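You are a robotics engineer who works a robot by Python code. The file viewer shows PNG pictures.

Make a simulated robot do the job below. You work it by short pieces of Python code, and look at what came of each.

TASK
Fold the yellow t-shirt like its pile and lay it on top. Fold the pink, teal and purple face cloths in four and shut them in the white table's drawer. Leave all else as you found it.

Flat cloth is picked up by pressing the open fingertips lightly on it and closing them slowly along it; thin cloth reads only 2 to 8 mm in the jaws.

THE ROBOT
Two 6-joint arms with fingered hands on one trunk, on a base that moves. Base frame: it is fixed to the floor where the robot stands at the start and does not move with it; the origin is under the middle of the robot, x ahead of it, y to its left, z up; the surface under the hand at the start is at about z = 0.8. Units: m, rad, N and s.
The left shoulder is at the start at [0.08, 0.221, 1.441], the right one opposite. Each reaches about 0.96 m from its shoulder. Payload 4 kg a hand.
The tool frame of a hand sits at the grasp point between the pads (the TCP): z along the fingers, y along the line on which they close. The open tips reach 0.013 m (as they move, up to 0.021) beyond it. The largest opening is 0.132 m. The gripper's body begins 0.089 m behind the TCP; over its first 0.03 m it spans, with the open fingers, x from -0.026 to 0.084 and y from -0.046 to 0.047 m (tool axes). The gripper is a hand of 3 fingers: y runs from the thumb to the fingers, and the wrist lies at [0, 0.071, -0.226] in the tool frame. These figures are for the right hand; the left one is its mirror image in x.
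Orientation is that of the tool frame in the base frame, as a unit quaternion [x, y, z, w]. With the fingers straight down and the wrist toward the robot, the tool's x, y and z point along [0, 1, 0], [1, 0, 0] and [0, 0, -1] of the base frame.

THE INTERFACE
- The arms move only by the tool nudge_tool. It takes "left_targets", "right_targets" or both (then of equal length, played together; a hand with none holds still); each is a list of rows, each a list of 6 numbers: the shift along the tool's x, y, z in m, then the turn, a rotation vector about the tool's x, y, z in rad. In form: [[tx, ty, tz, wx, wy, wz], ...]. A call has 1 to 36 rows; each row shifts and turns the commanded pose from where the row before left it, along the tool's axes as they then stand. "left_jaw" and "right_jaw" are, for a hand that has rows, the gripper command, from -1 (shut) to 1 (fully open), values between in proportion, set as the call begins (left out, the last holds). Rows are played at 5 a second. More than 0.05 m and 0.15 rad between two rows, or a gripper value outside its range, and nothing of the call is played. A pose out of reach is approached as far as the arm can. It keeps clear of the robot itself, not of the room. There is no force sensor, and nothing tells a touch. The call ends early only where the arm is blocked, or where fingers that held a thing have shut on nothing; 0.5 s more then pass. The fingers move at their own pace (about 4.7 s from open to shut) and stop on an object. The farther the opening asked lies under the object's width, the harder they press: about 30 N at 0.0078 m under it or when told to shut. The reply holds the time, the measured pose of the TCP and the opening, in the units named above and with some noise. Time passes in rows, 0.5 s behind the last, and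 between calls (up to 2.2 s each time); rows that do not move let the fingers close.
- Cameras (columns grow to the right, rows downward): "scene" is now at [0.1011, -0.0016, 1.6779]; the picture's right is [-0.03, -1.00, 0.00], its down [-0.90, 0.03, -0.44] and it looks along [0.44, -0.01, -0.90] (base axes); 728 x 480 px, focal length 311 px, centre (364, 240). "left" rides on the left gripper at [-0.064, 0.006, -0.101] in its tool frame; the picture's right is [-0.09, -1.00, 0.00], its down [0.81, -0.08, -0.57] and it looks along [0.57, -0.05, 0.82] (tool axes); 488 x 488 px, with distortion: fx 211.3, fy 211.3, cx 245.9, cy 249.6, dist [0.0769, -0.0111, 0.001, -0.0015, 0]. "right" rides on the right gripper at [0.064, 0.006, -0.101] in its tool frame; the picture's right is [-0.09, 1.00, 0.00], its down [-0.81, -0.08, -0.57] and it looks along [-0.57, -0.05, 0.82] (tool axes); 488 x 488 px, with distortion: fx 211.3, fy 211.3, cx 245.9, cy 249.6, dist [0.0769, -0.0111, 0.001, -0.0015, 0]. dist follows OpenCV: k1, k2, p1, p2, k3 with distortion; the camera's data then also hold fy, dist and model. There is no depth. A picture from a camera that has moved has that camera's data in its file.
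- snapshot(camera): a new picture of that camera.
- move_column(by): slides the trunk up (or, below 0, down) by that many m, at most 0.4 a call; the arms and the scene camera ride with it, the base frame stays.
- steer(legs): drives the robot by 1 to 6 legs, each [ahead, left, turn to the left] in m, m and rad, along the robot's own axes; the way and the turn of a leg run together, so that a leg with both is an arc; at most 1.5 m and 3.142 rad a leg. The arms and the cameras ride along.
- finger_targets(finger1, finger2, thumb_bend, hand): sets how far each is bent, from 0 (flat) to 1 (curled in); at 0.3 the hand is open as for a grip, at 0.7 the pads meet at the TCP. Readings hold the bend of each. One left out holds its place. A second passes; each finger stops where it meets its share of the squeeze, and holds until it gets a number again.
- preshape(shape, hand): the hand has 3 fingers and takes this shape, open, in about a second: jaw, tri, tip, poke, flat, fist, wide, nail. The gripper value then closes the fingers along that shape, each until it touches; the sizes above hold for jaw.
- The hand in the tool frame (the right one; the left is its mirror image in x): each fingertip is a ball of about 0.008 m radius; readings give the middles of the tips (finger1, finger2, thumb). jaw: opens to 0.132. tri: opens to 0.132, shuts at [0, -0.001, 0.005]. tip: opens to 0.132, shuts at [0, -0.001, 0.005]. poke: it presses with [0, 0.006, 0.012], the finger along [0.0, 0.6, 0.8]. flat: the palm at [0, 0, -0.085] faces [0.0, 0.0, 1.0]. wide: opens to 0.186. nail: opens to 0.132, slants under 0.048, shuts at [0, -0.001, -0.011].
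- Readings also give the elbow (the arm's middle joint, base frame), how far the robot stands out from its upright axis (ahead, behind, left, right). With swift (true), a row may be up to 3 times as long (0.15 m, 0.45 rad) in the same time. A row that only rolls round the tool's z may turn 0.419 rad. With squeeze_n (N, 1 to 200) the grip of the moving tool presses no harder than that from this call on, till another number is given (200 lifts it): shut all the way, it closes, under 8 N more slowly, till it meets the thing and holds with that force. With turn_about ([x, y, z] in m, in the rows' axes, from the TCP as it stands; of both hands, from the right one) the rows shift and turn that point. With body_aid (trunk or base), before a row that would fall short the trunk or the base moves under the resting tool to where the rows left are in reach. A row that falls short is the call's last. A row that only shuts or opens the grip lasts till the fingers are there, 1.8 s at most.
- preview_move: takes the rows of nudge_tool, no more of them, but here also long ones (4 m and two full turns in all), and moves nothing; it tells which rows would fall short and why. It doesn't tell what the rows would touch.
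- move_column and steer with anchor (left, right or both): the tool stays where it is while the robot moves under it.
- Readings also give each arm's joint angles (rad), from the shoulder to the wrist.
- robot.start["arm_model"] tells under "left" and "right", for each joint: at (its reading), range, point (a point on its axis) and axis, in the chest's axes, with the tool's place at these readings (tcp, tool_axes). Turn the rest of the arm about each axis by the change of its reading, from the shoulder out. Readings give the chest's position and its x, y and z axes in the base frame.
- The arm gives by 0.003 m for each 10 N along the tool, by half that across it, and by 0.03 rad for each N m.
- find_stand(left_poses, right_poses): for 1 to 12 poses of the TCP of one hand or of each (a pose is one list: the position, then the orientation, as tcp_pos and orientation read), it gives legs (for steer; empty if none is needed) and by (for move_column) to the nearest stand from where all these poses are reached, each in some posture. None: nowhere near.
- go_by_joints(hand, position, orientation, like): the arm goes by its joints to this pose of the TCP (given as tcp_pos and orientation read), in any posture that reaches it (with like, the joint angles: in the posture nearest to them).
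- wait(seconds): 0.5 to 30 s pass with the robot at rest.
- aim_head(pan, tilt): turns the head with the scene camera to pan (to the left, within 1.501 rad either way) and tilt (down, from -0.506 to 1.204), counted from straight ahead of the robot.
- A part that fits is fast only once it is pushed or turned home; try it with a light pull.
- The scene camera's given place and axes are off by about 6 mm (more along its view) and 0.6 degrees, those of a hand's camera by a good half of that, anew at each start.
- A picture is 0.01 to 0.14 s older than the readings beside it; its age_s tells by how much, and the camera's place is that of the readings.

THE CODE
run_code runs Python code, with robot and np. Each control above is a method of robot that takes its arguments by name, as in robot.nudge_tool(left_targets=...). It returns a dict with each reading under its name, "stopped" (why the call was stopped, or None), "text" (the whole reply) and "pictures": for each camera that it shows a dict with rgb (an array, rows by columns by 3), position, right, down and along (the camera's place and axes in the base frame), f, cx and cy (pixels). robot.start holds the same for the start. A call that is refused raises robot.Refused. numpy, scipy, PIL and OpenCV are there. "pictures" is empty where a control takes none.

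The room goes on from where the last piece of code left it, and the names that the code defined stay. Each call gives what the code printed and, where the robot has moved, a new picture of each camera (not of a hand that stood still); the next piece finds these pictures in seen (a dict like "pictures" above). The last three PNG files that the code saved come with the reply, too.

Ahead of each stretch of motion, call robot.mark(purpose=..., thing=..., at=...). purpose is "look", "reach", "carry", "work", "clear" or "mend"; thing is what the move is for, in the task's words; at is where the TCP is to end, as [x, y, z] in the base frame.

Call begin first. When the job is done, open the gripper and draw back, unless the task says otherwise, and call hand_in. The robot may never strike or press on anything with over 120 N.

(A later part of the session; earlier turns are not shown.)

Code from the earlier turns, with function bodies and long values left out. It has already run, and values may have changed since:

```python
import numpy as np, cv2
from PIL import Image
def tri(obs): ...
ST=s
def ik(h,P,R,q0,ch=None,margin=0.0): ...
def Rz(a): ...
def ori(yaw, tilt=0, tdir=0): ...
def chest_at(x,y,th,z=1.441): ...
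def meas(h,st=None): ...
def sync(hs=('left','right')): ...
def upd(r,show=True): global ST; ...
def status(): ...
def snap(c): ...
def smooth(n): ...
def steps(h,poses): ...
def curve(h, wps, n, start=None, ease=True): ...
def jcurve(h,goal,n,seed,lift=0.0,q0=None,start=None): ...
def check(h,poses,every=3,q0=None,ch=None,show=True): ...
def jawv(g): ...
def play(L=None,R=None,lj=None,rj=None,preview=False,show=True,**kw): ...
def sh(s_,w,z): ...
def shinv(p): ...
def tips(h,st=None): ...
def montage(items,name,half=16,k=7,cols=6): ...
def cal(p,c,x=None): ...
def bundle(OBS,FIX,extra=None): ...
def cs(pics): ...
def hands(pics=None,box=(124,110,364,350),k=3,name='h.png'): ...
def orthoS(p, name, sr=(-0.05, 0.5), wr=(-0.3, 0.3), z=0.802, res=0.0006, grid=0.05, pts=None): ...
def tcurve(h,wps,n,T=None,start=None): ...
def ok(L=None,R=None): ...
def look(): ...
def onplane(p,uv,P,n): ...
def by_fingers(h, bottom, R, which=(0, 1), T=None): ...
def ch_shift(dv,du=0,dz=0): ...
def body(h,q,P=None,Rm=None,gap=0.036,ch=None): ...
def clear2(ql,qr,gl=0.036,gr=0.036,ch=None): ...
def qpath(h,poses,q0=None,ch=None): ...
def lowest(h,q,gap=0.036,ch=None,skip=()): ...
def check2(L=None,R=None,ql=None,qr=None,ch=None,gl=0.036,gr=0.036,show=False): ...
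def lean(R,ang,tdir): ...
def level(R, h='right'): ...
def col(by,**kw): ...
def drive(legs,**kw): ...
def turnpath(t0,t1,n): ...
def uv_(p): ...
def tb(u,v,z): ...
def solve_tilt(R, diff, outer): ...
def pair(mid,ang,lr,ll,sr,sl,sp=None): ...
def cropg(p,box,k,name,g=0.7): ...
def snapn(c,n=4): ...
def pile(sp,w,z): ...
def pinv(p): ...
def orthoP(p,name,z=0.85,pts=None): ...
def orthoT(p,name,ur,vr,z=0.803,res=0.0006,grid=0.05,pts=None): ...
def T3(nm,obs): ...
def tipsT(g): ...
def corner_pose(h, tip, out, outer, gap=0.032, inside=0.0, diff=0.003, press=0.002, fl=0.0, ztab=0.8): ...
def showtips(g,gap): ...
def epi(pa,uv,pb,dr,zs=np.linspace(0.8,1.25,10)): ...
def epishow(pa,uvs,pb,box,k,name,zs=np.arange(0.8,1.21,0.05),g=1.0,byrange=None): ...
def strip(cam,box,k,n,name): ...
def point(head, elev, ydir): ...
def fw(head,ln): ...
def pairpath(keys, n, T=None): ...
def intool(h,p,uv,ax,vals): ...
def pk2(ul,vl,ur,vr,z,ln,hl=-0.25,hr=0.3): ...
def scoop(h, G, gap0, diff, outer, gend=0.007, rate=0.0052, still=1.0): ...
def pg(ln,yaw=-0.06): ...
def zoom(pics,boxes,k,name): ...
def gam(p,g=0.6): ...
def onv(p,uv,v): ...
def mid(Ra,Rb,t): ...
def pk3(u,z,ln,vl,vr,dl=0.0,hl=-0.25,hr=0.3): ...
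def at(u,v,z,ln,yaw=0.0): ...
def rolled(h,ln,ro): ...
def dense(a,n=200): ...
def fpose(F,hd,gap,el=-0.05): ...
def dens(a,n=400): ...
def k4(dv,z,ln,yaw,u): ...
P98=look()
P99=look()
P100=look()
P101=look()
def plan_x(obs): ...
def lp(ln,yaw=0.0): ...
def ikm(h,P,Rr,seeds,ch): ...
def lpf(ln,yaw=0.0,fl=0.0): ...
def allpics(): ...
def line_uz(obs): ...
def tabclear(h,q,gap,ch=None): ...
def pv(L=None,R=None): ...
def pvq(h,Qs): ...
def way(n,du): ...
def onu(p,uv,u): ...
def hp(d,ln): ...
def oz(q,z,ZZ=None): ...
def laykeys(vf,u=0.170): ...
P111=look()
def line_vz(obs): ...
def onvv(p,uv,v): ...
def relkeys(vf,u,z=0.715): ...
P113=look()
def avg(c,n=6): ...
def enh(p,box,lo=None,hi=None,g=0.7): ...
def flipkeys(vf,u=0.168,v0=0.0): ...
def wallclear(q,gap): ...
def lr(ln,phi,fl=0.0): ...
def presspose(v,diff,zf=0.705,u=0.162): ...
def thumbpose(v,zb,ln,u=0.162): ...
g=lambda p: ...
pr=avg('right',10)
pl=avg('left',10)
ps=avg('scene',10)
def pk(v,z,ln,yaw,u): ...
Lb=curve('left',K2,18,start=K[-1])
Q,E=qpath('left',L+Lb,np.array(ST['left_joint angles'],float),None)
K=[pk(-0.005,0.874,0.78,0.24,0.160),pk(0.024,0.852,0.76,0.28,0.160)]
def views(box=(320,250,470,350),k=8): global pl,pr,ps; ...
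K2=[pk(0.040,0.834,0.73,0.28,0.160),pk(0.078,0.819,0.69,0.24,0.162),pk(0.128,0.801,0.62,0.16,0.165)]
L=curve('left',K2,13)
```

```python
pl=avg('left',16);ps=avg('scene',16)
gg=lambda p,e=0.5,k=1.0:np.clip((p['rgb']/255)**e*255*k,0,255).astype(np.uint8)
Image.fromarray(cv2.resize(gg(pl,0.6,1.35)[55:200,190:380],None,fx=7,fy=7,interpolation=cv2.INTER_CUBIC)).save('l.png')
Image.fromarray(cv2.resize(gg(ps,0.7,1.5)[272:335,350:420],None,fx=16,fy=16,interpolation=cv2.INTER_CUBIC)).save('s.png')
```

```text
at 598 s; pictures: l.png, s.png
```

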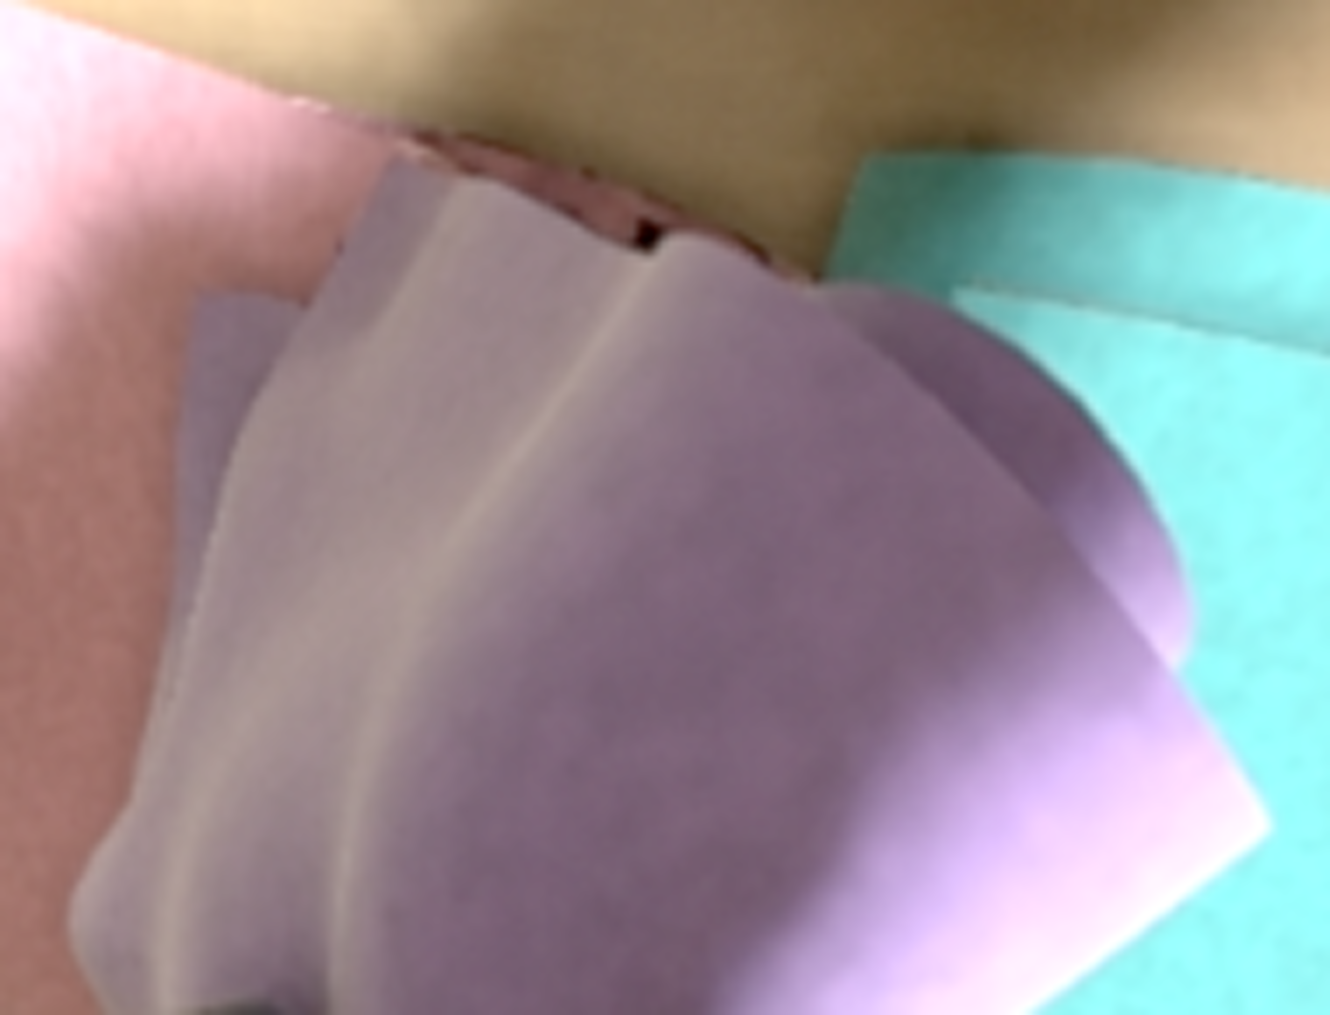

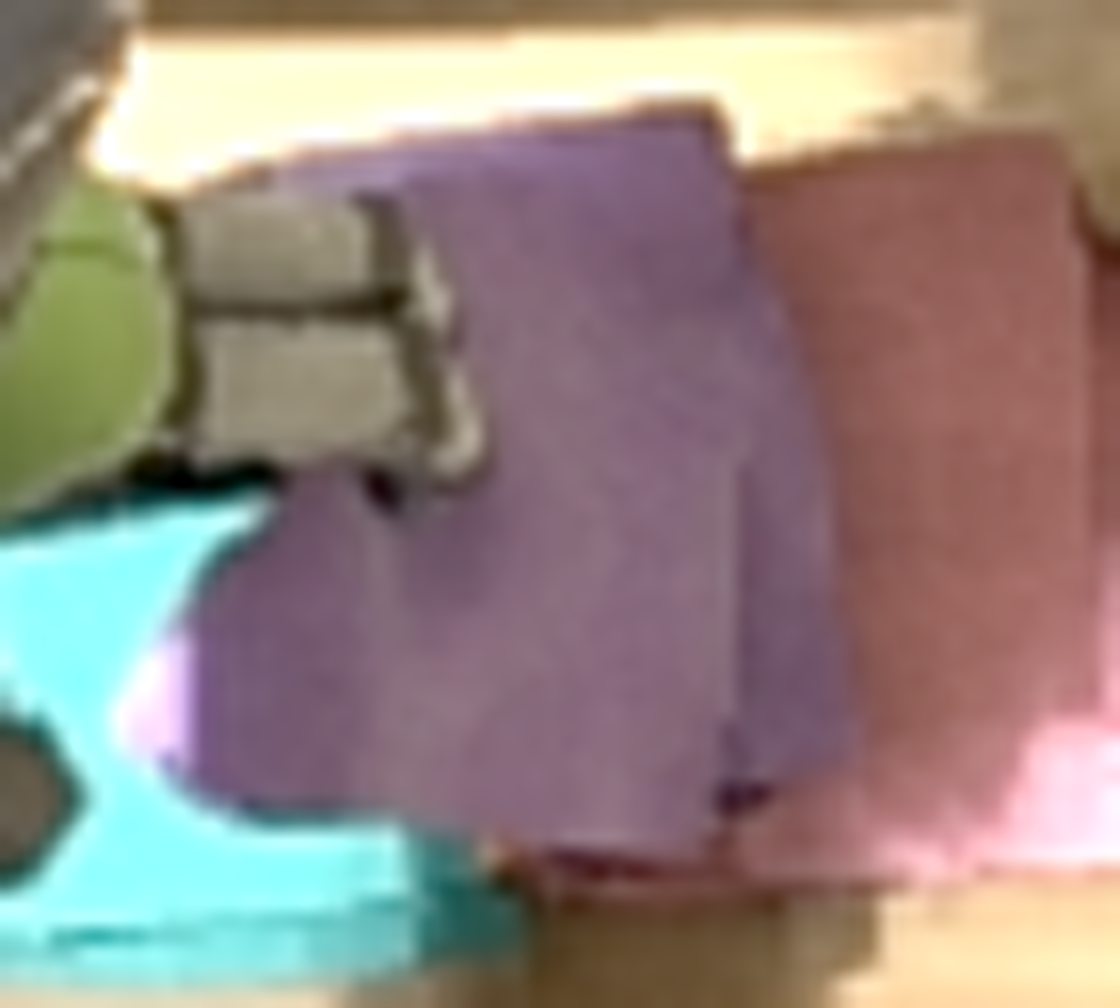

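```python
import os,glob,time
fs=sorted(glob.glob('*.png'),key=os.path.getmtime);print(len(fs),fs[-120:])
for k,v in list(globals().items()):
    if isinstance(v,dict):
        if 'rgb' in v: print(k,np.round(uv_(v['position']),3),v['rgb'].shape,v.get('clock'))
        elif any(isinstance(x,dict) and 'rgb' in x for x in v.values()): print(k,{a:np.round(uv_(x['position']),2).tolist() for a,x in v.items() if isinstance(x,dict) and 'rgb' in x})
print(os.getcwd(),os.listdir('.')[:20])
```

```text
5, 1.03]}
P44 {'scene': [0.07, 0.46, 1.68], 'left': [0.37, 0.77, 1.03], 'right': [0.67, 0.55, 0.92]}
P45 {'scene': [0.07, 0.46, 1.68], 'left': [0.37, 0.77, 1.03], 'right': [0.67, 0.55, 0.92]}
P46 {'scene': [0.07, 0.46, 1.68], 'left': [0.37, 0.77, 1.03], 'right': [0.67, 0.55, 0.95]}
P47 {'scene': [0.07, 0.46, 1.64], 'left': [0.37, 0.77, 0.99], 'right': [0.68, 0.57, 0.95]}
P48 {'scene': [0.07, 0.46, 1.64], 'left': [0.37, 0.77, 0.99], 'right': [0.68, 0.57, 0.92]}
P49 {'scene': [0.07, 0.46, 1.64], 'left': [0.37, 0.77, 0.99], 'right': [0.68, 0.57, 0.92]}
P50 {'scene': [0.07, 0.46, 1.64], 'left': [0.41, 0.7, 1.04], 'right': [0.48, 0.46, 1.21]}
P51 {'scene': [0.07, 0.46, 1.64], 'left': [0.41, 0.7, 1.04], 'right': [0.48, 0.46, 1.21]}
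pa [0.467 0.969 1.012] (488, 488, 3) None
pb [0.406 0.698 1.044] (488, 488, 3) None
P52 {'scene': [0.07, 0.46, 1.64], 'left': [0.41, 0.7, 1.04], 'right': [0.48, 0.46, 1.21]}
P53 {'scene': [0.07, 0.46, 1.64], 'left': [0.54, 0.59, 1.07], 'right': [0.47, 0.46, 1.21]}
P54 {'scene': [0.07, 0.46, 1.64], 'left': [0.54, 0.59, 1.07], 'right': [0.47, 0.46, 1.21]}
P55 {'scene': [0.07, 0.46, 1.64], 'left': [0.56, 0.55, 1.06], 'right': [0.47, 0.46, 1.21]}
P56 {'scene': [0.07, 0.46, 1.64], 'left': [0.56, 0.54, 1.06], 'right': [0.47, 0.46, 1.21]}
P57 {'scene': [0.07, 0.46, 1.64], 'left': [0.59, 0.54, 1.06], 'right': [0.47, 0.46, 1.21]}
P58 {'scene': [0.07, 0.46, 1.64], 'left': [0.58, 0.54, 1.06], 'right': [0.48, 0.46, 1.21]}
P59 {'scene': [0.07, 0.46, 1.64], 'left': [0.4, 0.45, 1.15], 'right': [0.4, 0.32, 1.15]}
P60 {'scene': [0.07, 0.46, 1.64], 'left': [0.6, 0.44, 0.97], 'right': [0.59, 0.32, 0.96]}
P61 {'scene': [0.07, 0.46, 1.64], 'left': [0.43, 0.42, 0.9], 'right': [0.45, 0.3, 0.89]}
P62 {'scene': [0.07, 0.46, 1.64], 'left': [0.39, 0.44, 0.92], 'right': [0.4, 0.29, 0.92]}
P63 {'scene': [0.07, 0.46, 1.64], 'left': [0.38, 0.75, 1.04], 'right': [0.62, 0.48, 0.92]}
P64 {'scene': [0.07, 0.46, 1.64], 'left': [0.38, 0.75, 1.04], 'right': [0.62, 0.5, 0.91]}
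P65 {'scene': [0.07, 0.46, 1.64], 'left': [0.38, 0.75, 1.04], 'right': [0.62, 0.5, 0.95]}
P66 {'scene': [0.07, 0.46, 1.64], 'left': [0.38, 0.75, 1.04], 'right': [0.62, 0.18, 0.9]}
P67 {'scene': [0.07, 0.46, 1.64], 'left': [0.38, 0.75, 1.04], 'right': [0.62, 0.15, 0.97]}
P68 {'scene': [0.1, 0.71, 1.49], 'left': [0.44, 0.98, 1.05], 'right': [0.8, 0.55, 1.0]}
P69 {'scene': [0.1, 0.71, 1.49], 'left': [0.44, 0.98, 1.05], 'right': [0.81, 0.6, 0.92]}
P70 {'scene': [0.1, 0.71, 1.49], 'left': [0.44, 0.98, 1.05], 'right': [0.82, 0.6, 0.92]}
P71 {'scene': [0.1, 0.71, 1.68], 'left': [0.44, 0.98, 1.05], 'right': [0.5, 0.72, 1.21]}
P72 {'scene': [0.1, 0.71, 1.68], 'left': [0.44, 0.98, 1.05], 'right': [0.5, 0.72, 1.21]}
P73 {'scene': [0.1, 0.71, 1.68], 'left': [0.47, 0.97, 1.01], 'right': [0.5, 0.72, 1.21]}
P74 {'scene': [0.1, 0.71, 1.68], 'left': [0.47, 0.97, 1.01], 'right': [0.53, 0.62, 1.22]}
P75 {'scene': [0.1, 0.71, 1.68], 'left': [0.47, 0.97, 1.01], 'right': [0.53, 0.62, 1.22]}
P76 {'scene': [0.1, 0.71, 1.68], 'left': [0.47, 0.97, 1.01], 'right': [0.62, 0.59, 1.17]}
P77 {'scene': [0.1, 0.71, 1.68], 'left': [0.47, 0.97, 1.01], 'right': [0.62, 0.59, 1.17]}
P78 {'scene': [0.1, 0.71, 1.68], 'left': [0.57, 0.85, 1.05], 'right': [0.62, 0.59, 1.17]}
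P79 {'scene': [0.1, 0.71, 1.68], 'left': [0.57, 0.81, 1.05], 'right': [0.62, 0.59, 1.17]}
P80 {'scene': [0.1, 0.71, 1.68], 'left': [0.58, 0.8, 1.05], 'right': [0.62, 0.59, 1.17]}
P81 {'scene': [0.1, 0.71, 1.68], 'left': [0.43, 0.74, 1.16], 'right': [0.43, 0.58, 1.15]}
P82 {'scene': [0.1, 0.71, 1.68], 'left': [0.51, 0.72, 1.23], 'right': [0.44, 0.48, 1.06]}
P83 {'scene': [0.1, 0.71, 1.68], 'left': [0.51, 0.72, 1.23], 'right': [0.44, 0.48, 1.06]}
P84 {'scene': [0.1, 0.71, 1.68], 'left': [0.51, 0.72, 1.23], 'right': [0.44, 0.48, 1.06]}
P85 {'scene': [0.1, 0.71, 1.68], 'left': [0.51, 0.79, 1.19], 'right': [0.44, 0.48, 1.06]}
P86 {'scene': [0.1, 0.71, 1.68], 'left': [0.51, 0.79, 1.19], 'right': [0.44, 0.48, 1.06]}
P87 {'scene': [0.1, 0.71, 1.68], 'left': [0.51, 0.79, 1.19], 'right': [0.5, 0.67, 1.03]}
P88 {'scene': [0.1, 0.71, 1.68], 'left': [0.51, 0.79, 1.19], 'right': [0.51, 0.68, 1.03]}
P89 {'scene': [0.1, 0.71, 1.68], 'left': [0.43, 0.74, 1.16], 'right': [0.43, 0.58, 1.15]}
P90 {'scene': [0.1, 0.71, 1.68], 'left': [0.43, 0.74, 1.16], 'right': [0.43, 0.58, 1.15]}
P91 {'scene': [0.1, 0.71, 1.68], 'left': [0.62, 0.74, 0.97], 'right': [0.61, 0.6, 0.96]}
P92 {'scene': [0.1, 0.71, 1.68], 'left': [0.45, 0.74, 0.9], 'right': [0.46, 0.6, 0.9]}
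P93 {'scene': [0.1, 0.71, 1.68], 'left': [0.39, 0.75, 0.92], 'right': [0.39, 0.59, 0.92]}
P94 {'scene': [0.1, 0.71, 1.68], 'left': [0.48, 1.03, 1.01], 'right': [0.64, 0.81, 0.92]}
P95 {'scene': [0.1, 0.71, 1.68], 'left': [0.48, 1.03, 1.01], 'right': [0.64, 0.81, 0.95]}
P96 {'scene': [0.1, 0.71, 1.68], 'left': [0.48, 1.03, 1.01], 'right': [0.64, 0.81, 0.95]}
P97 {'scene': [0.1, 0.71, 1.68], 'left': [0.48, 1.03, 1.01], 'right': [0.65, 0.65, 1.0]}
P98 {'scene': [0.1, 0.71, 1.63], 'left': [0.48, 1.03, 1.01], 'right': [0.66, 0.48, 0.91]}
P99 {'scene': [0.1, 0.71, 1.63], 'left': [0.52, 0.72, 0.97], 'right': [0.32, 0.47, 1.01]}
P100 {'scene': [0.1, 0.71, 1.63], 'left': [0.52, 0.67, 0.92], 'right': [0.32, 0.47, 1.01]}
P101 {'scene': [0.1, 0.71, 1.63], 'left': [0.52, 0.67, 0.95], 'right': [0.32, 0.47, 1.01]}
P102 {'scene': [0.1, 0.71, 1.63], 'left': [0.45, 0.81, 1.03], 'right': [0.32, 0.47, 1.01]}
P103 {'scene': [-0.03, 0.16, 1.63], 'left': [0.32, 0.25, 1.03], 'right': [0.2, -0.08, 1.01]}
P104 {'scene': [-0.06, 0.15, 1.63], 'left': [0.29, 0.25, 1.03], 'right': [0.17, -0.09, 1.01]}
P105 {'scene': [-0.06, 0.15, 1.63], 'left': [0.29, 0.25, 1.03], 'right': [0.17, -0.09, 1.01]}
P106 {'scene': [-0.06, 0.15, 1.63], 'left': [0.29, 0.25, 1.03], 'right': [0.09, 0.11, 0.78]}
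P107 {'scene': [-0.06, 0.15, 1.63], 'left': [0.29, 0.25, 1.03], 'right': [0.17, 0.11, 0.75]}
P108 {'scene': [-0.06, 0.15, 1.63], 'left': [0.29, 0.24, 1.03], 'right': [0.14, 0.11, 0.75]}
P109 {'scene': [-0.06, 0.15, 1.63], 'left': [0.29, 0.24, 1.03], 'right': [0.01, 0.11, 0.76]}
P110 {'scene': [-0.06, 0.15, 1.63], 'left': [0.29, 0.24, 1.03], 'right': [-0.05, 0.11, 0.77]}
P111 {'scene': [-0.06, 0.15, 1.63], 'left': [0.11, -0.12, 0.97], 'right': [-0.05, 0.11, 0.77]}
P112 {'scene': [-0.06, 0.15, 1.63], 'left': [0.11, -0.04, 0.8], 'right': [-0.05, 0.11, 0.77]}
P113 {'scene': [-0.06, 0.15, 1.63], 'left': [0.11, 0.02, 0.88], 'right': [-0.05, 0.11, 0.77]}
As [-0.06   0.147  1.634] (480, 728, 3) None
Al [ 0.047 -0.115  0.867] (488, 488, 3) None
P114 {'scene': [-0.06, 0.15, 1.63], 'left': [0.49, 0.39, 0.92], 'right': [-0.05, 0.11, 0.77]}
P115 {'scene': [-0.06, 0.15, 1.63], 'left': [0.49, 0.39, 0.94], 'right': [-0.05, 0.11, 0.77]}
P116 {'scene': [-0.06, 0.15, 1.63], 'left': [0.1, 0.04, 0.96], 'right': [-0.05, 0.11, 0.77]}
Ar [-0.054  0.11   0.774] (488, 488, 3) None
P117 {'scene': [-0.06, 0.15, 1.63], 'left': [0.11, 0.24, 0.81], 'right': [-0.05, 0.11, 0.77]}
P118 {'scene': [-0.06, 0.15, 1.63], 'left': [0.11, 0.27, 0.9], 'right': [-0.05, 0.11, 0.77]}
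P119 {'scene': [-0.06, 0.15, 1.63], 'left': [0.44, 0.2, 0.92], 'right': [-0.05, 0.11, 0.77]}
P120 {'scene': [-0.06, 0.15, 1.63], 'left': [0.44, 0.2, 0.95], 'right': [-0.05, 0.11, 0.77]}
P121 {'scene': [-0.06, 0.15, 1.63], 'left': [0.1, 0.03, 0.96], 'right': [-0.05, 0.11, 0.77]}
P122 {'scene': [-0.06, 0.15, 1.63], 'left': [0.11, 0.12, 0.8], 'right': [-0.05, 0.11, 0.77]}
As2 [-0.058  0.148  1.634] (480, 728, 3) None
P123 {'scene': [-0.06, 0.15, 1.63], 'left': [0.21, 0.08, 0.98], 'right': [-0.05, 0.11, 0.77]}
Al2 [ 0.047 -0.115  0.867] (488, 488, 3) None
A8 [-0.06   0.147  1.634] (480, 728, 3) None
P130 {'scene': [-0.06, 0.15, 1.63], 'left': [0.05, -0.12, 0.87], 'right': [-0.05, 0.11, 0.77]}
ps [-0.06   0.148  1.634] (480, 728, 3) None
/workdir/runs/start0 ['o3.png', 's3.png', 'now.json', '.link', 'e2.png', 'r.png', 't.png', '.new', '.mark', 'h0.png', 'c2.png', 's.png', 'h.png', '.shown', 's2.png', 'z3.png', 'o1.png', 'l.png', 'z.png', 'printed.txt']
at 598 s; pictures: none, as the robot has not moved
```

```python
def u8(p,e=0.65): return np.clip((np.asarray(p['rgb'],float)/255)**e*255,0,255).astype(np.uint8)
ims=[u8(P99['left']),u8(P100['left']),u8(P101['left']),u8(P98['right']),u8(P111['left']),u8(P113['left'])]
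Image.fromarray(np.vstack([np.hstack(ims[:3]),np.hstack(ims[3:])])).save('l.png')
q=dict(P99['left']);q['rgb']=u8(q)
orthoT(q,'o.png',(0.45,0.75),(0.42,0.75),z=0.812,res=0.0003,grid=0.02)
q=dict(P99['scene']);q['rgb']=u8(q)
orthoT(q,'s.png',(0.45,0.75),(0.42,0.75),z=0.812,res=0.0004,grid=0.02)
```

```text
at 598 s; pictures: l.png, o.png, s.png
```

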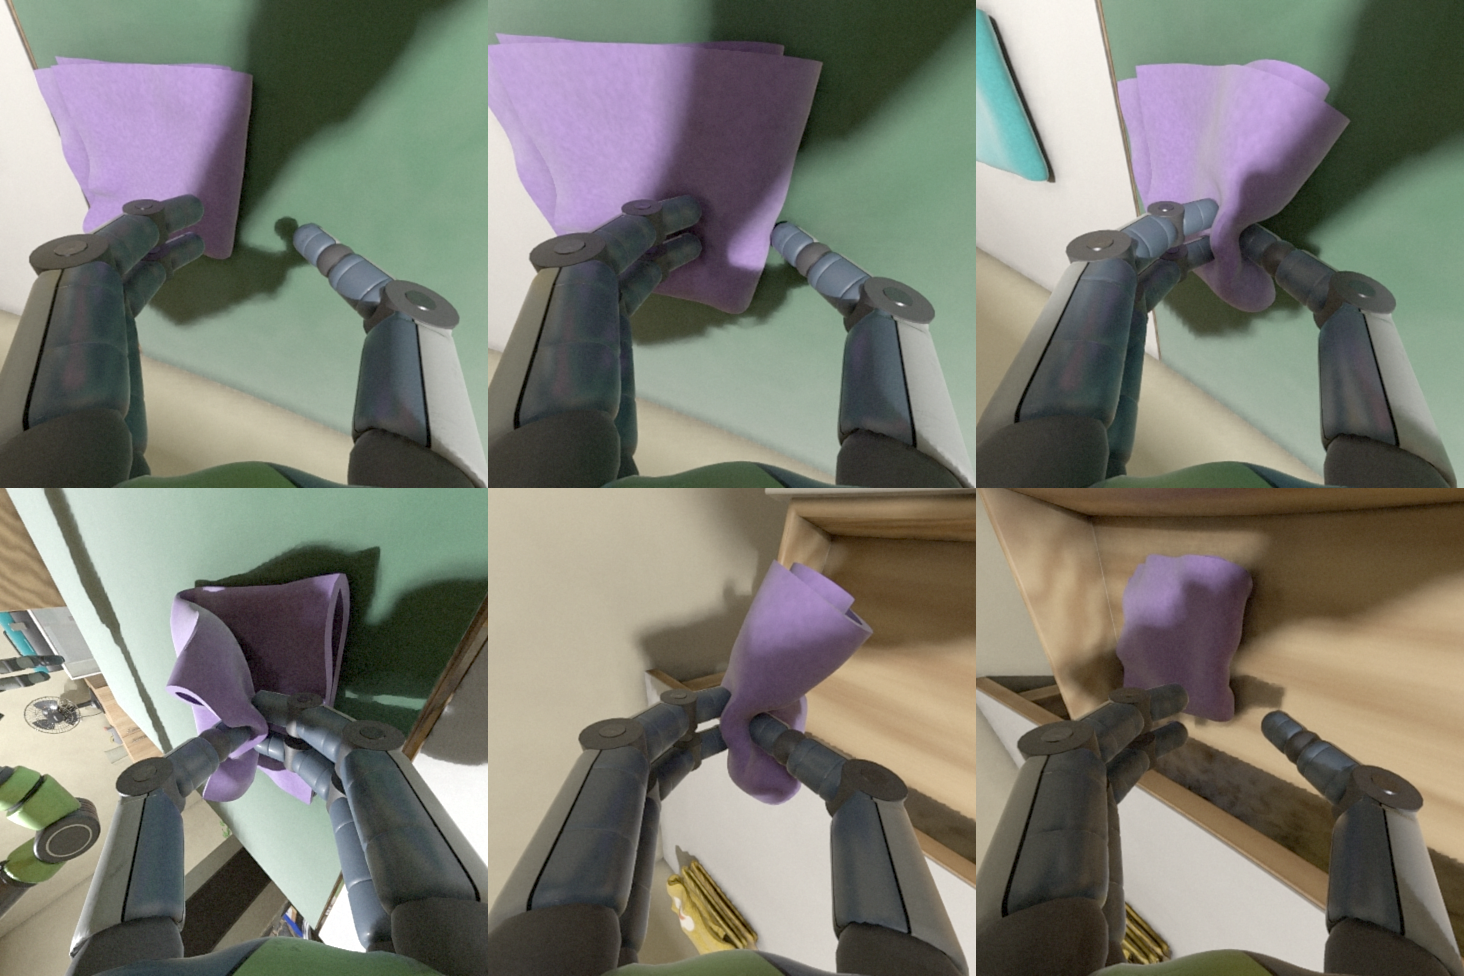

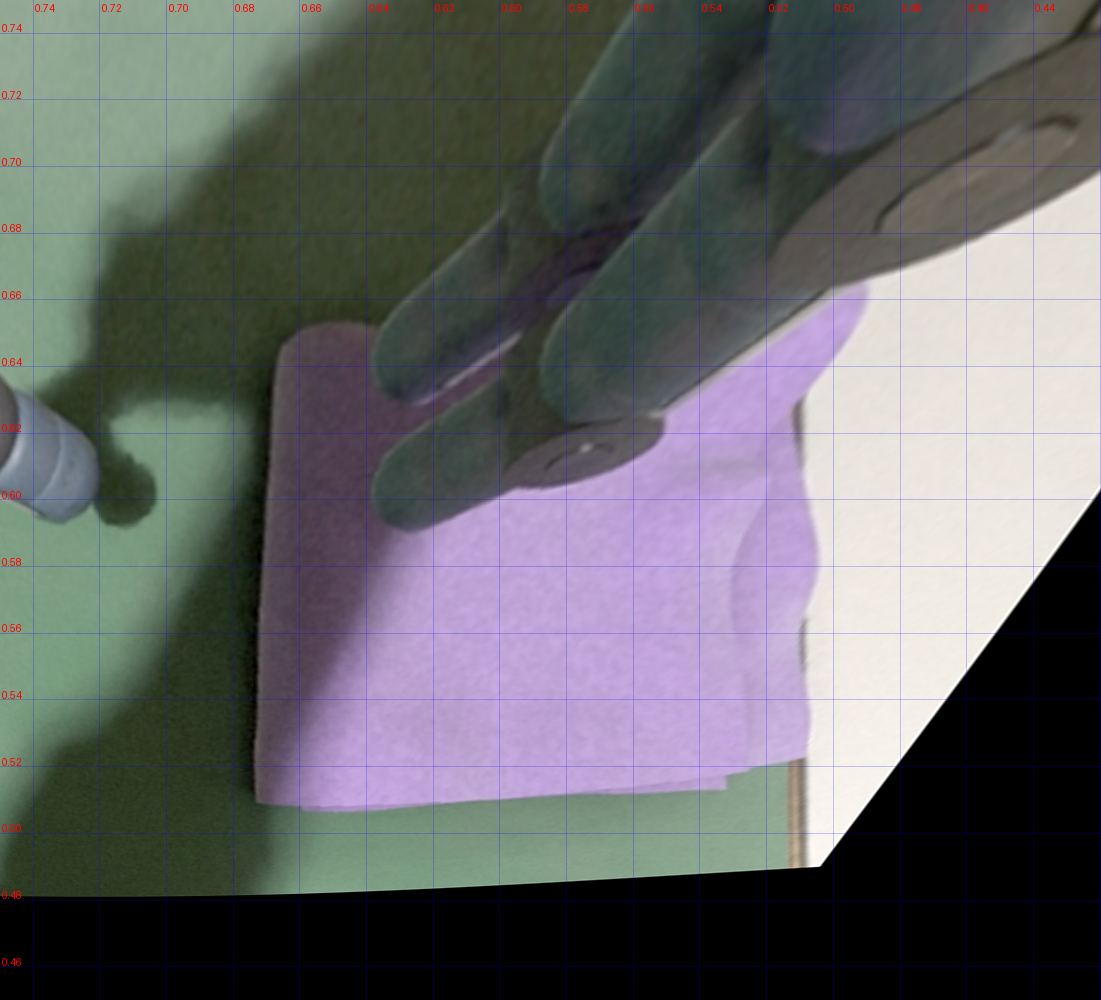

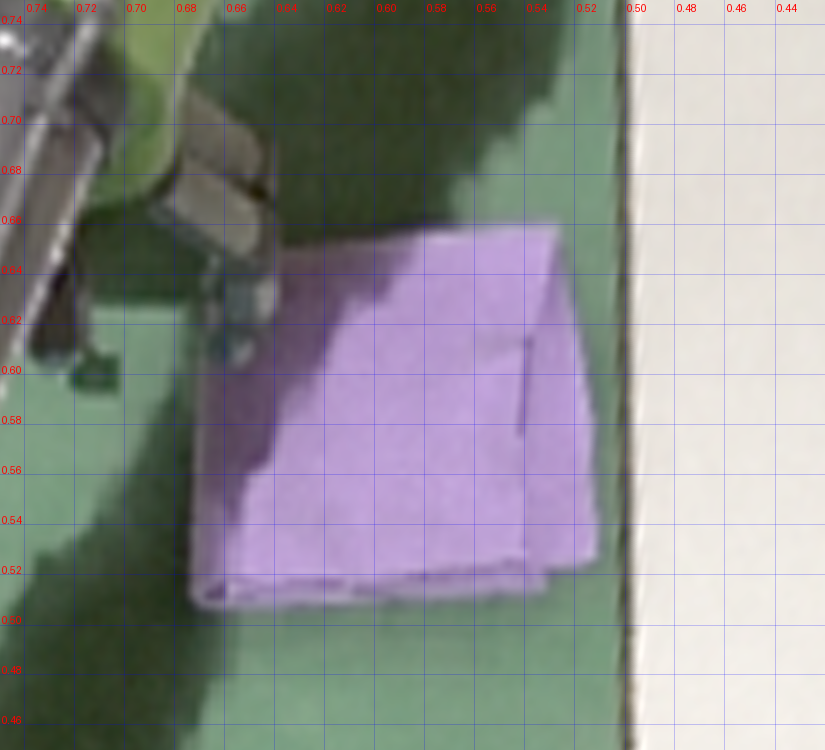

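```python
K3=[pk(0.176,0.774,0.52,0.07,0.167),pk(0.204,0.752,0.44,0.02,0.168),pk(0.214,0.739,0.40,0.0,0.168)]
L=curve('left',K3,13)
Q,E=qpath('left',L,np.array(ST['left_joint angles'],float),None)
print(E.max(),[wallclear(q,0.015) for q in Q[[6,9,12]]], wallclear(Q[-1],0.04))
robot.mark(purpose='mend',thing='purple face cloth',at=[float(x) for x in K3[-1][0]])
r=play(L=L)
views(box=(300,250,450,350))
print([np.round(uv_(t),3) for t in tips('left')])
```

```text
5.219677496520461e-09 [(0.056, 'left', 'finger'), (0.028, 'left', 'finger'), (0.017, 'left', 'finger')] (0.011, 'left', 'finger')
left p [0.1508 0.2271 0.7383] dp(mm) [ 1.1 -0.1 -0.7] drot [-0.001  0.002 -0.002] gap 0.0144 q [-0.51, -0.27, 0.0, 1.82, -0.26, -1.69, -1.07]
right p [0.0135 0.0478 0.7055] dp(mm) [ 1.9 -0.3 -2.9] drot [ 0.001 -0.005 -0.004] gap 0.0 q [-1.8, -0.62, 0.0, 1.84, -0.13, -1.25, 1.85]
t 601.4 base [-0.167, 0.1377, 0.079] chest z 1.3927
[array([0.158, 0.2  , 0.74 ]), array([0.181, 0.199, 0.738]), array([0.169, 0.224, 0.733])]
at 601 s; pictures: scene, left, l.png, r.png, s.png
```

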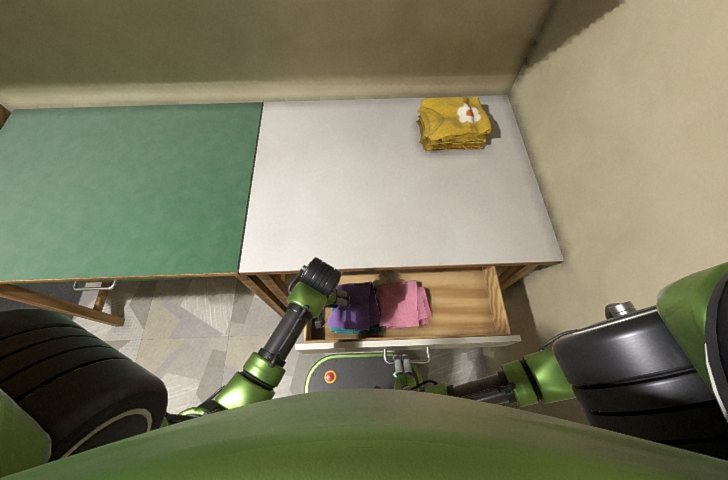

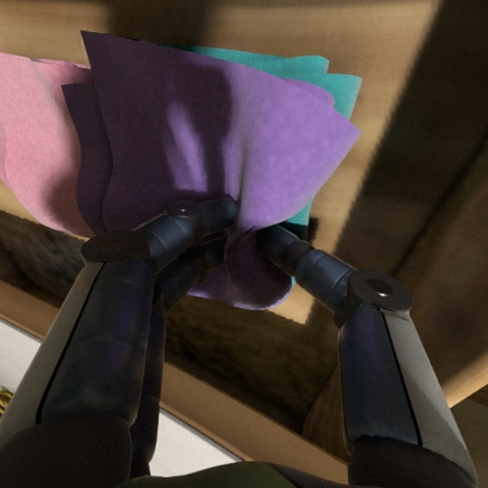

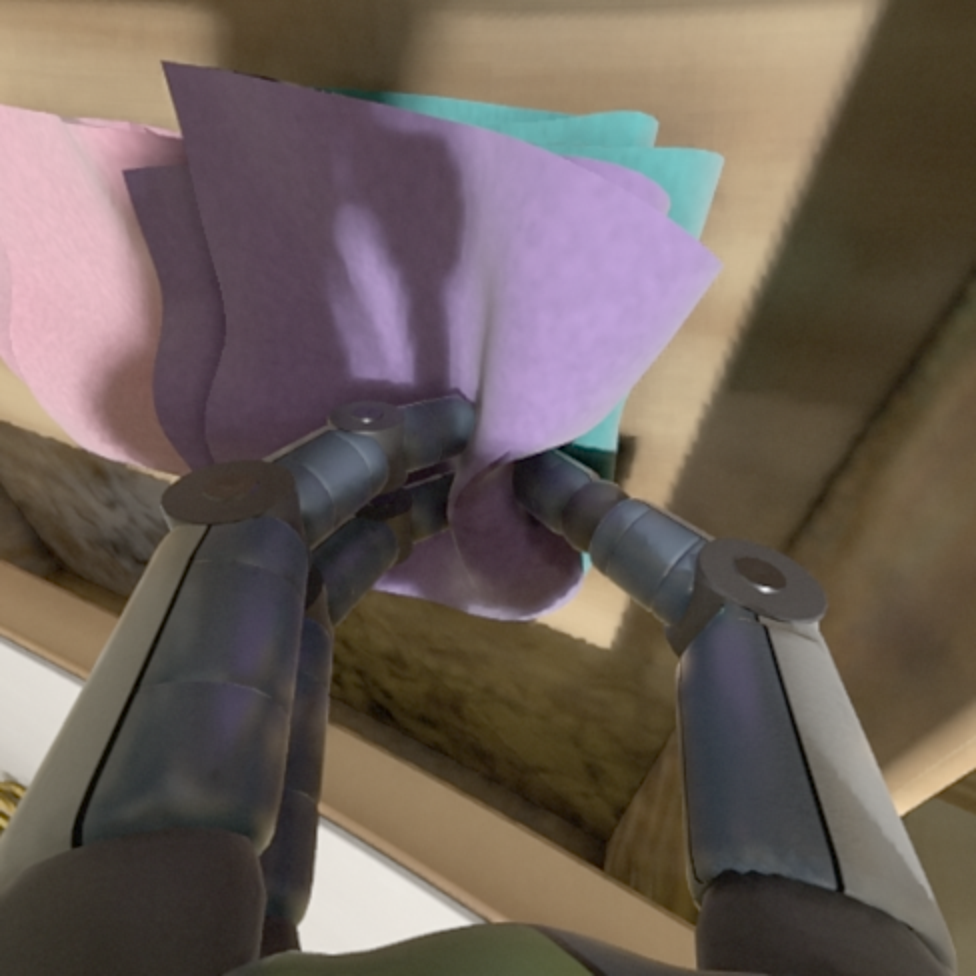

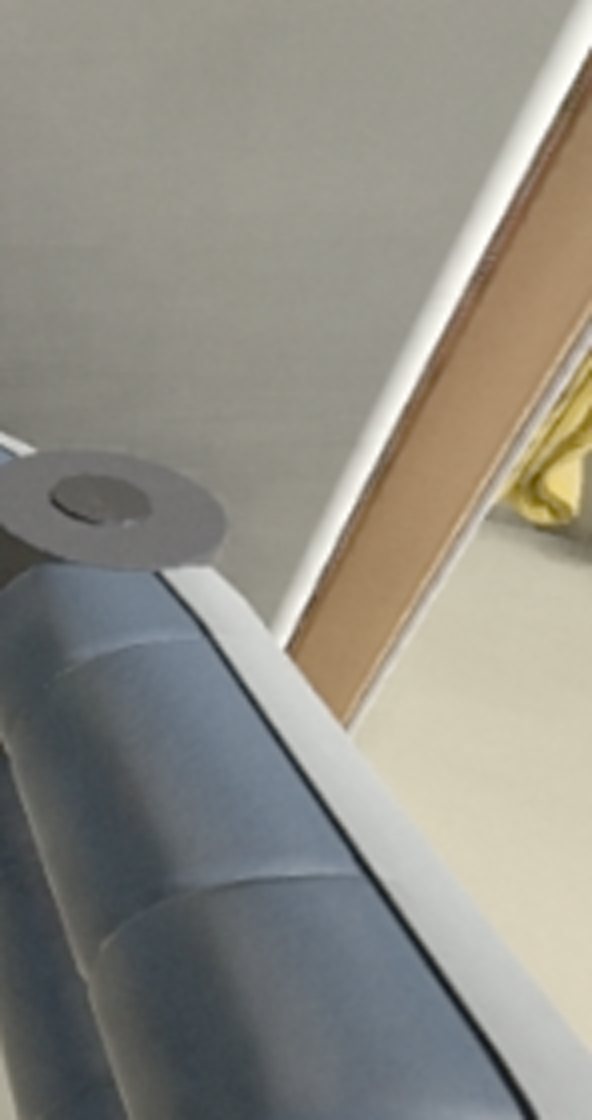

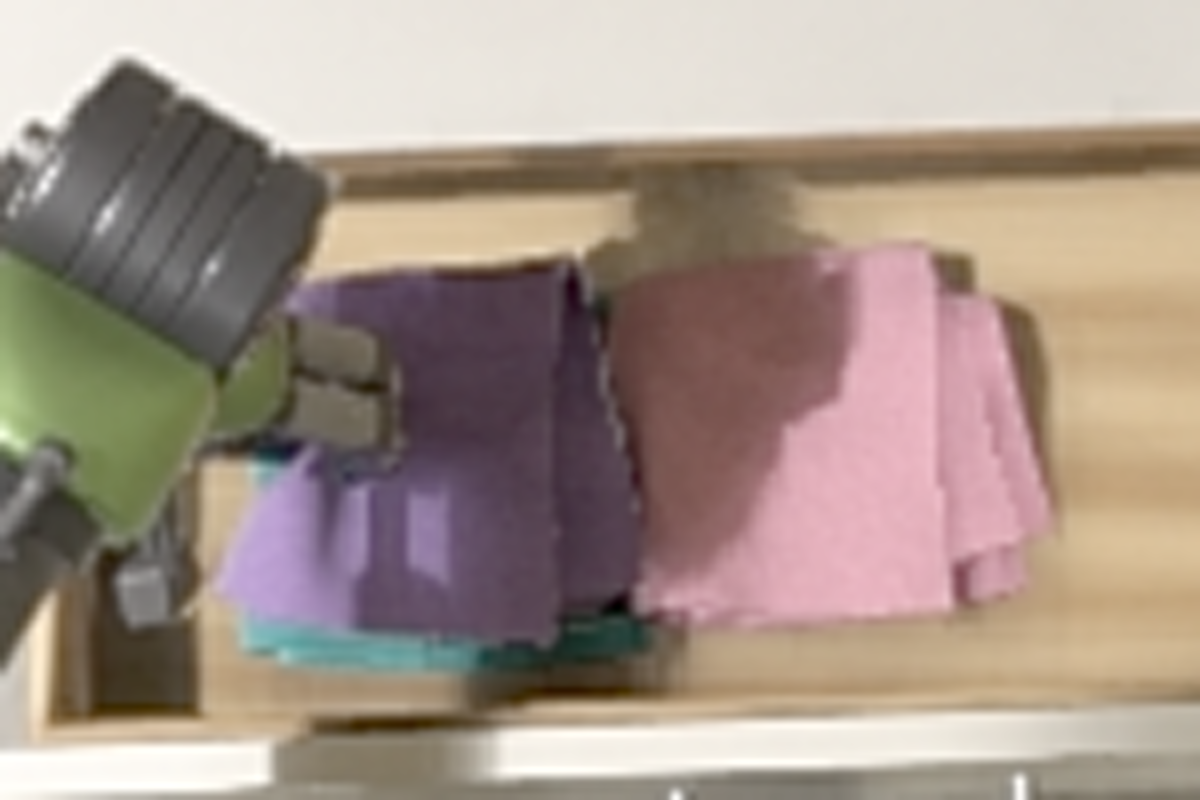

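```python
pl=avg('left',16);ps=avg('scene',16)
Image.fromarray(cv2.resize(gg(pl,0.55,1.35)[15:115,45:245],None,fx=7,fy=7,interpolation=cv2.INTER_CUBIC)).save('l.png')
Image.fromarray(cv2.resize(gg(ps,0.7,1.5)[275:340,320:395],None,fx=16,fy=16,interpolation=cv2.INTER_CUBIC)).save('s.png')
```

```text
at 601 s; pictures: l.png, s.png
```

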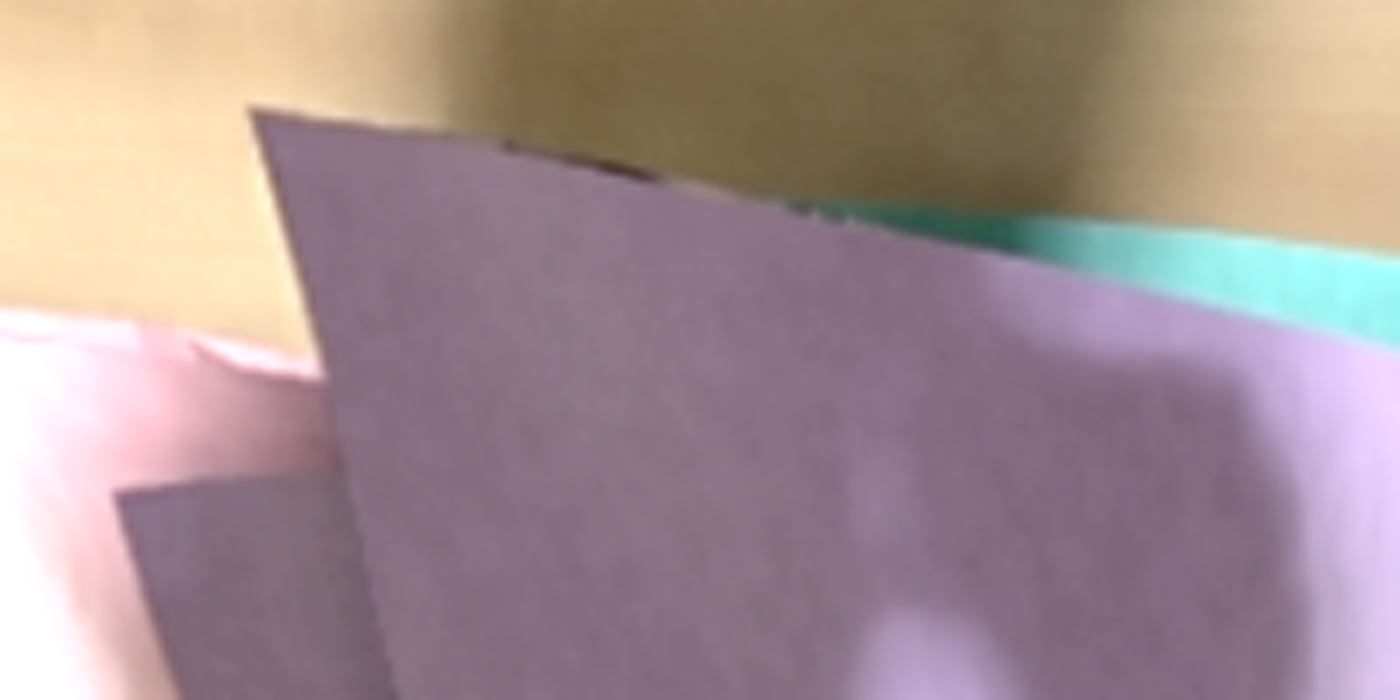

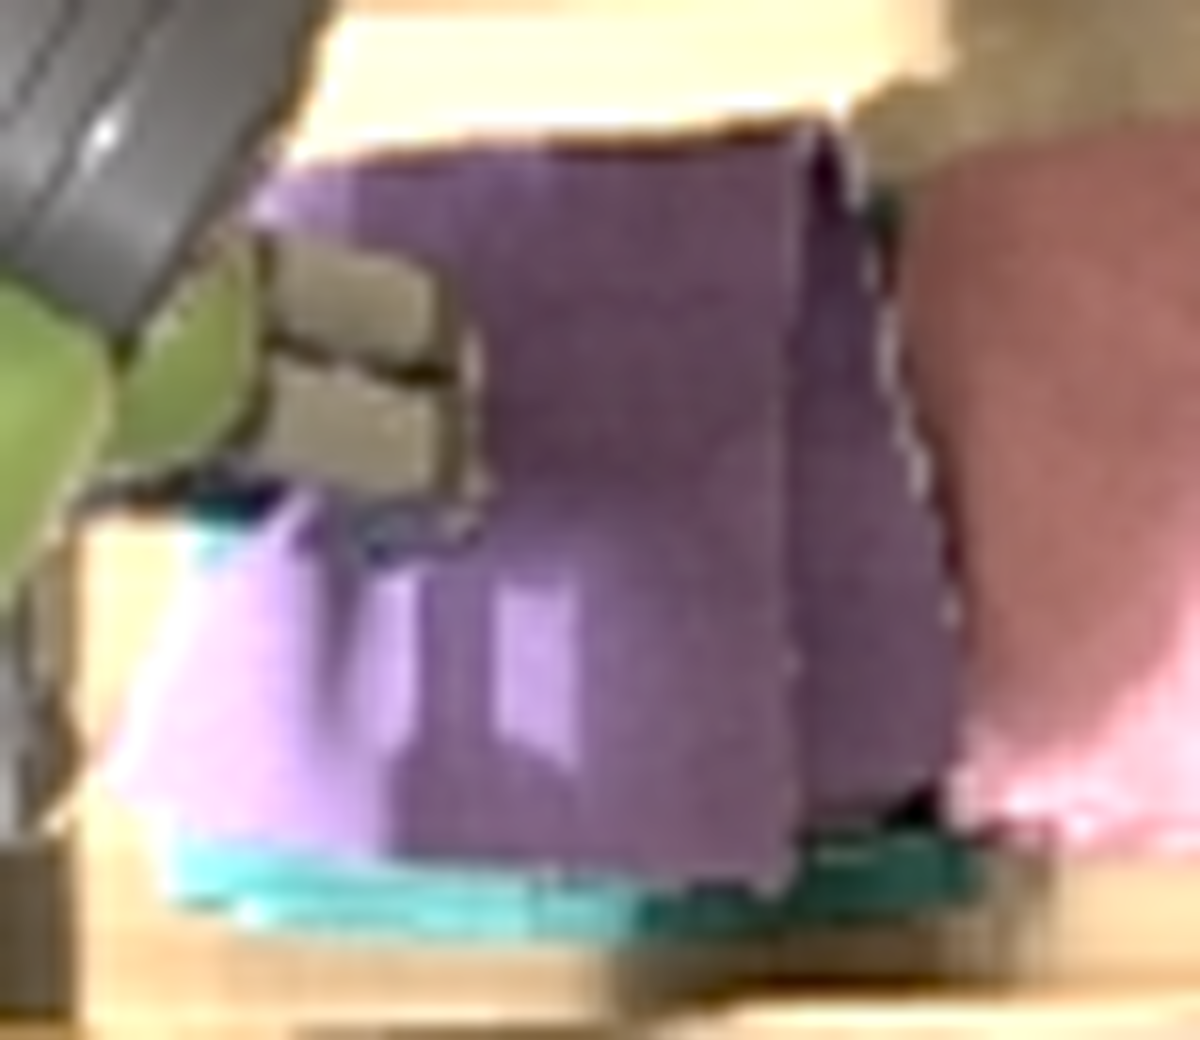

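```python
O=curve('left',[pk(0.215,0.746,0.38,0.0,0.168)],6)
U=curve('left',[pk(0.226,0.765,0.36,0.0,0.168),pk(0.226,0.795,0.42,0.0,0.155),pk(0.215,0.815,0.50,0.0,0.105)],12,start=O[-1])
Q,E=qpath('left',O+U,np.array(ST['left_joint angles'],float),None)
print(E.max(),[wallclear(q,0.04) for q in Q])
check2(L=O+U,gl=0.04,gr=0.0);pv(L=O+U)
```

```text
1.1704331524781815e-08 [(0.011, 'left', 'finger'), (0.011, 'left', 'finger'), (0.011, 'left', 'finger'), (0.011, 'left', 'finger'), (0.011, 'left', 'finger'), (0.011, 'left', 'finger'), (0.011, 'left', 'finger'), (0.01, 'left', 'finger'), (0.015, 'left', 'finger'), (0.024, 'left', 'finger'), (0.032, 'left', 'tip'), (0.038, 'left', 'tip'), (0.043, 'left', 'tip'), (0.048, 'left', 'tip'), (0.049, 'front', 'tip'), (0.04, 'front', 'tip'), (0.033, 'front', 'tip'), (0.032, 'front', 'tip')]
left err 0.0mm@17 dq 0.05 margin 0.19(j5) low (0.716, 'tip') umax 0.226 vmin 0.172 top 0.00 end [-0.55, -0.46, 0.0, 2.16, -0.17, -1.8, -1.05]
clearance (0.145, 'tip', 'finger') @ 17
['every row is in reach']
at 601 s; pictures: scene
```

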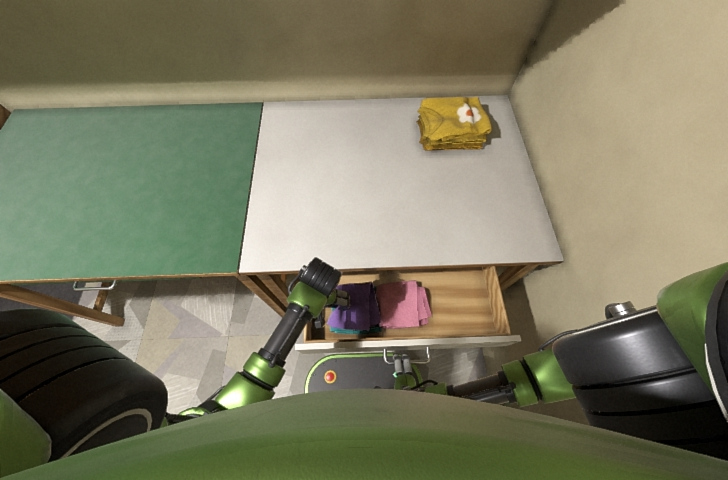

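```python
robot.mark(purpose='clear',thing='purple face cloth',at=[float(x) for x in U[-1][0]])
r=play(L=O+[O[-1]]+U,lj=0.04)
views(box=(300,250,450,350))
```

```text
left p [0.0879 0.2233 0.8145] dp(mm) [ 1.1  0.3 -0.5] drot [0.002 0.003 0.001] gap 0.0403 q [-0.56, -0.46, 0.0, 2.16, -0.17, -1.8, -1.04]
right p [0.0134 0.0478 0.7055] dp(mm) [ 1.8 -0.3 -2.9] drot [ 0.001 -0.005 -0.004] gap 0.0 q [-1.8, -0.62, 0.0, 1.84, -0.13, -1.25, 1.85]
t 605.6 base [-0.167, 0.1377, 0.079] chest z 1.3927
at 606 s; pictures: scene, left, l.png, r.png, s.png
```

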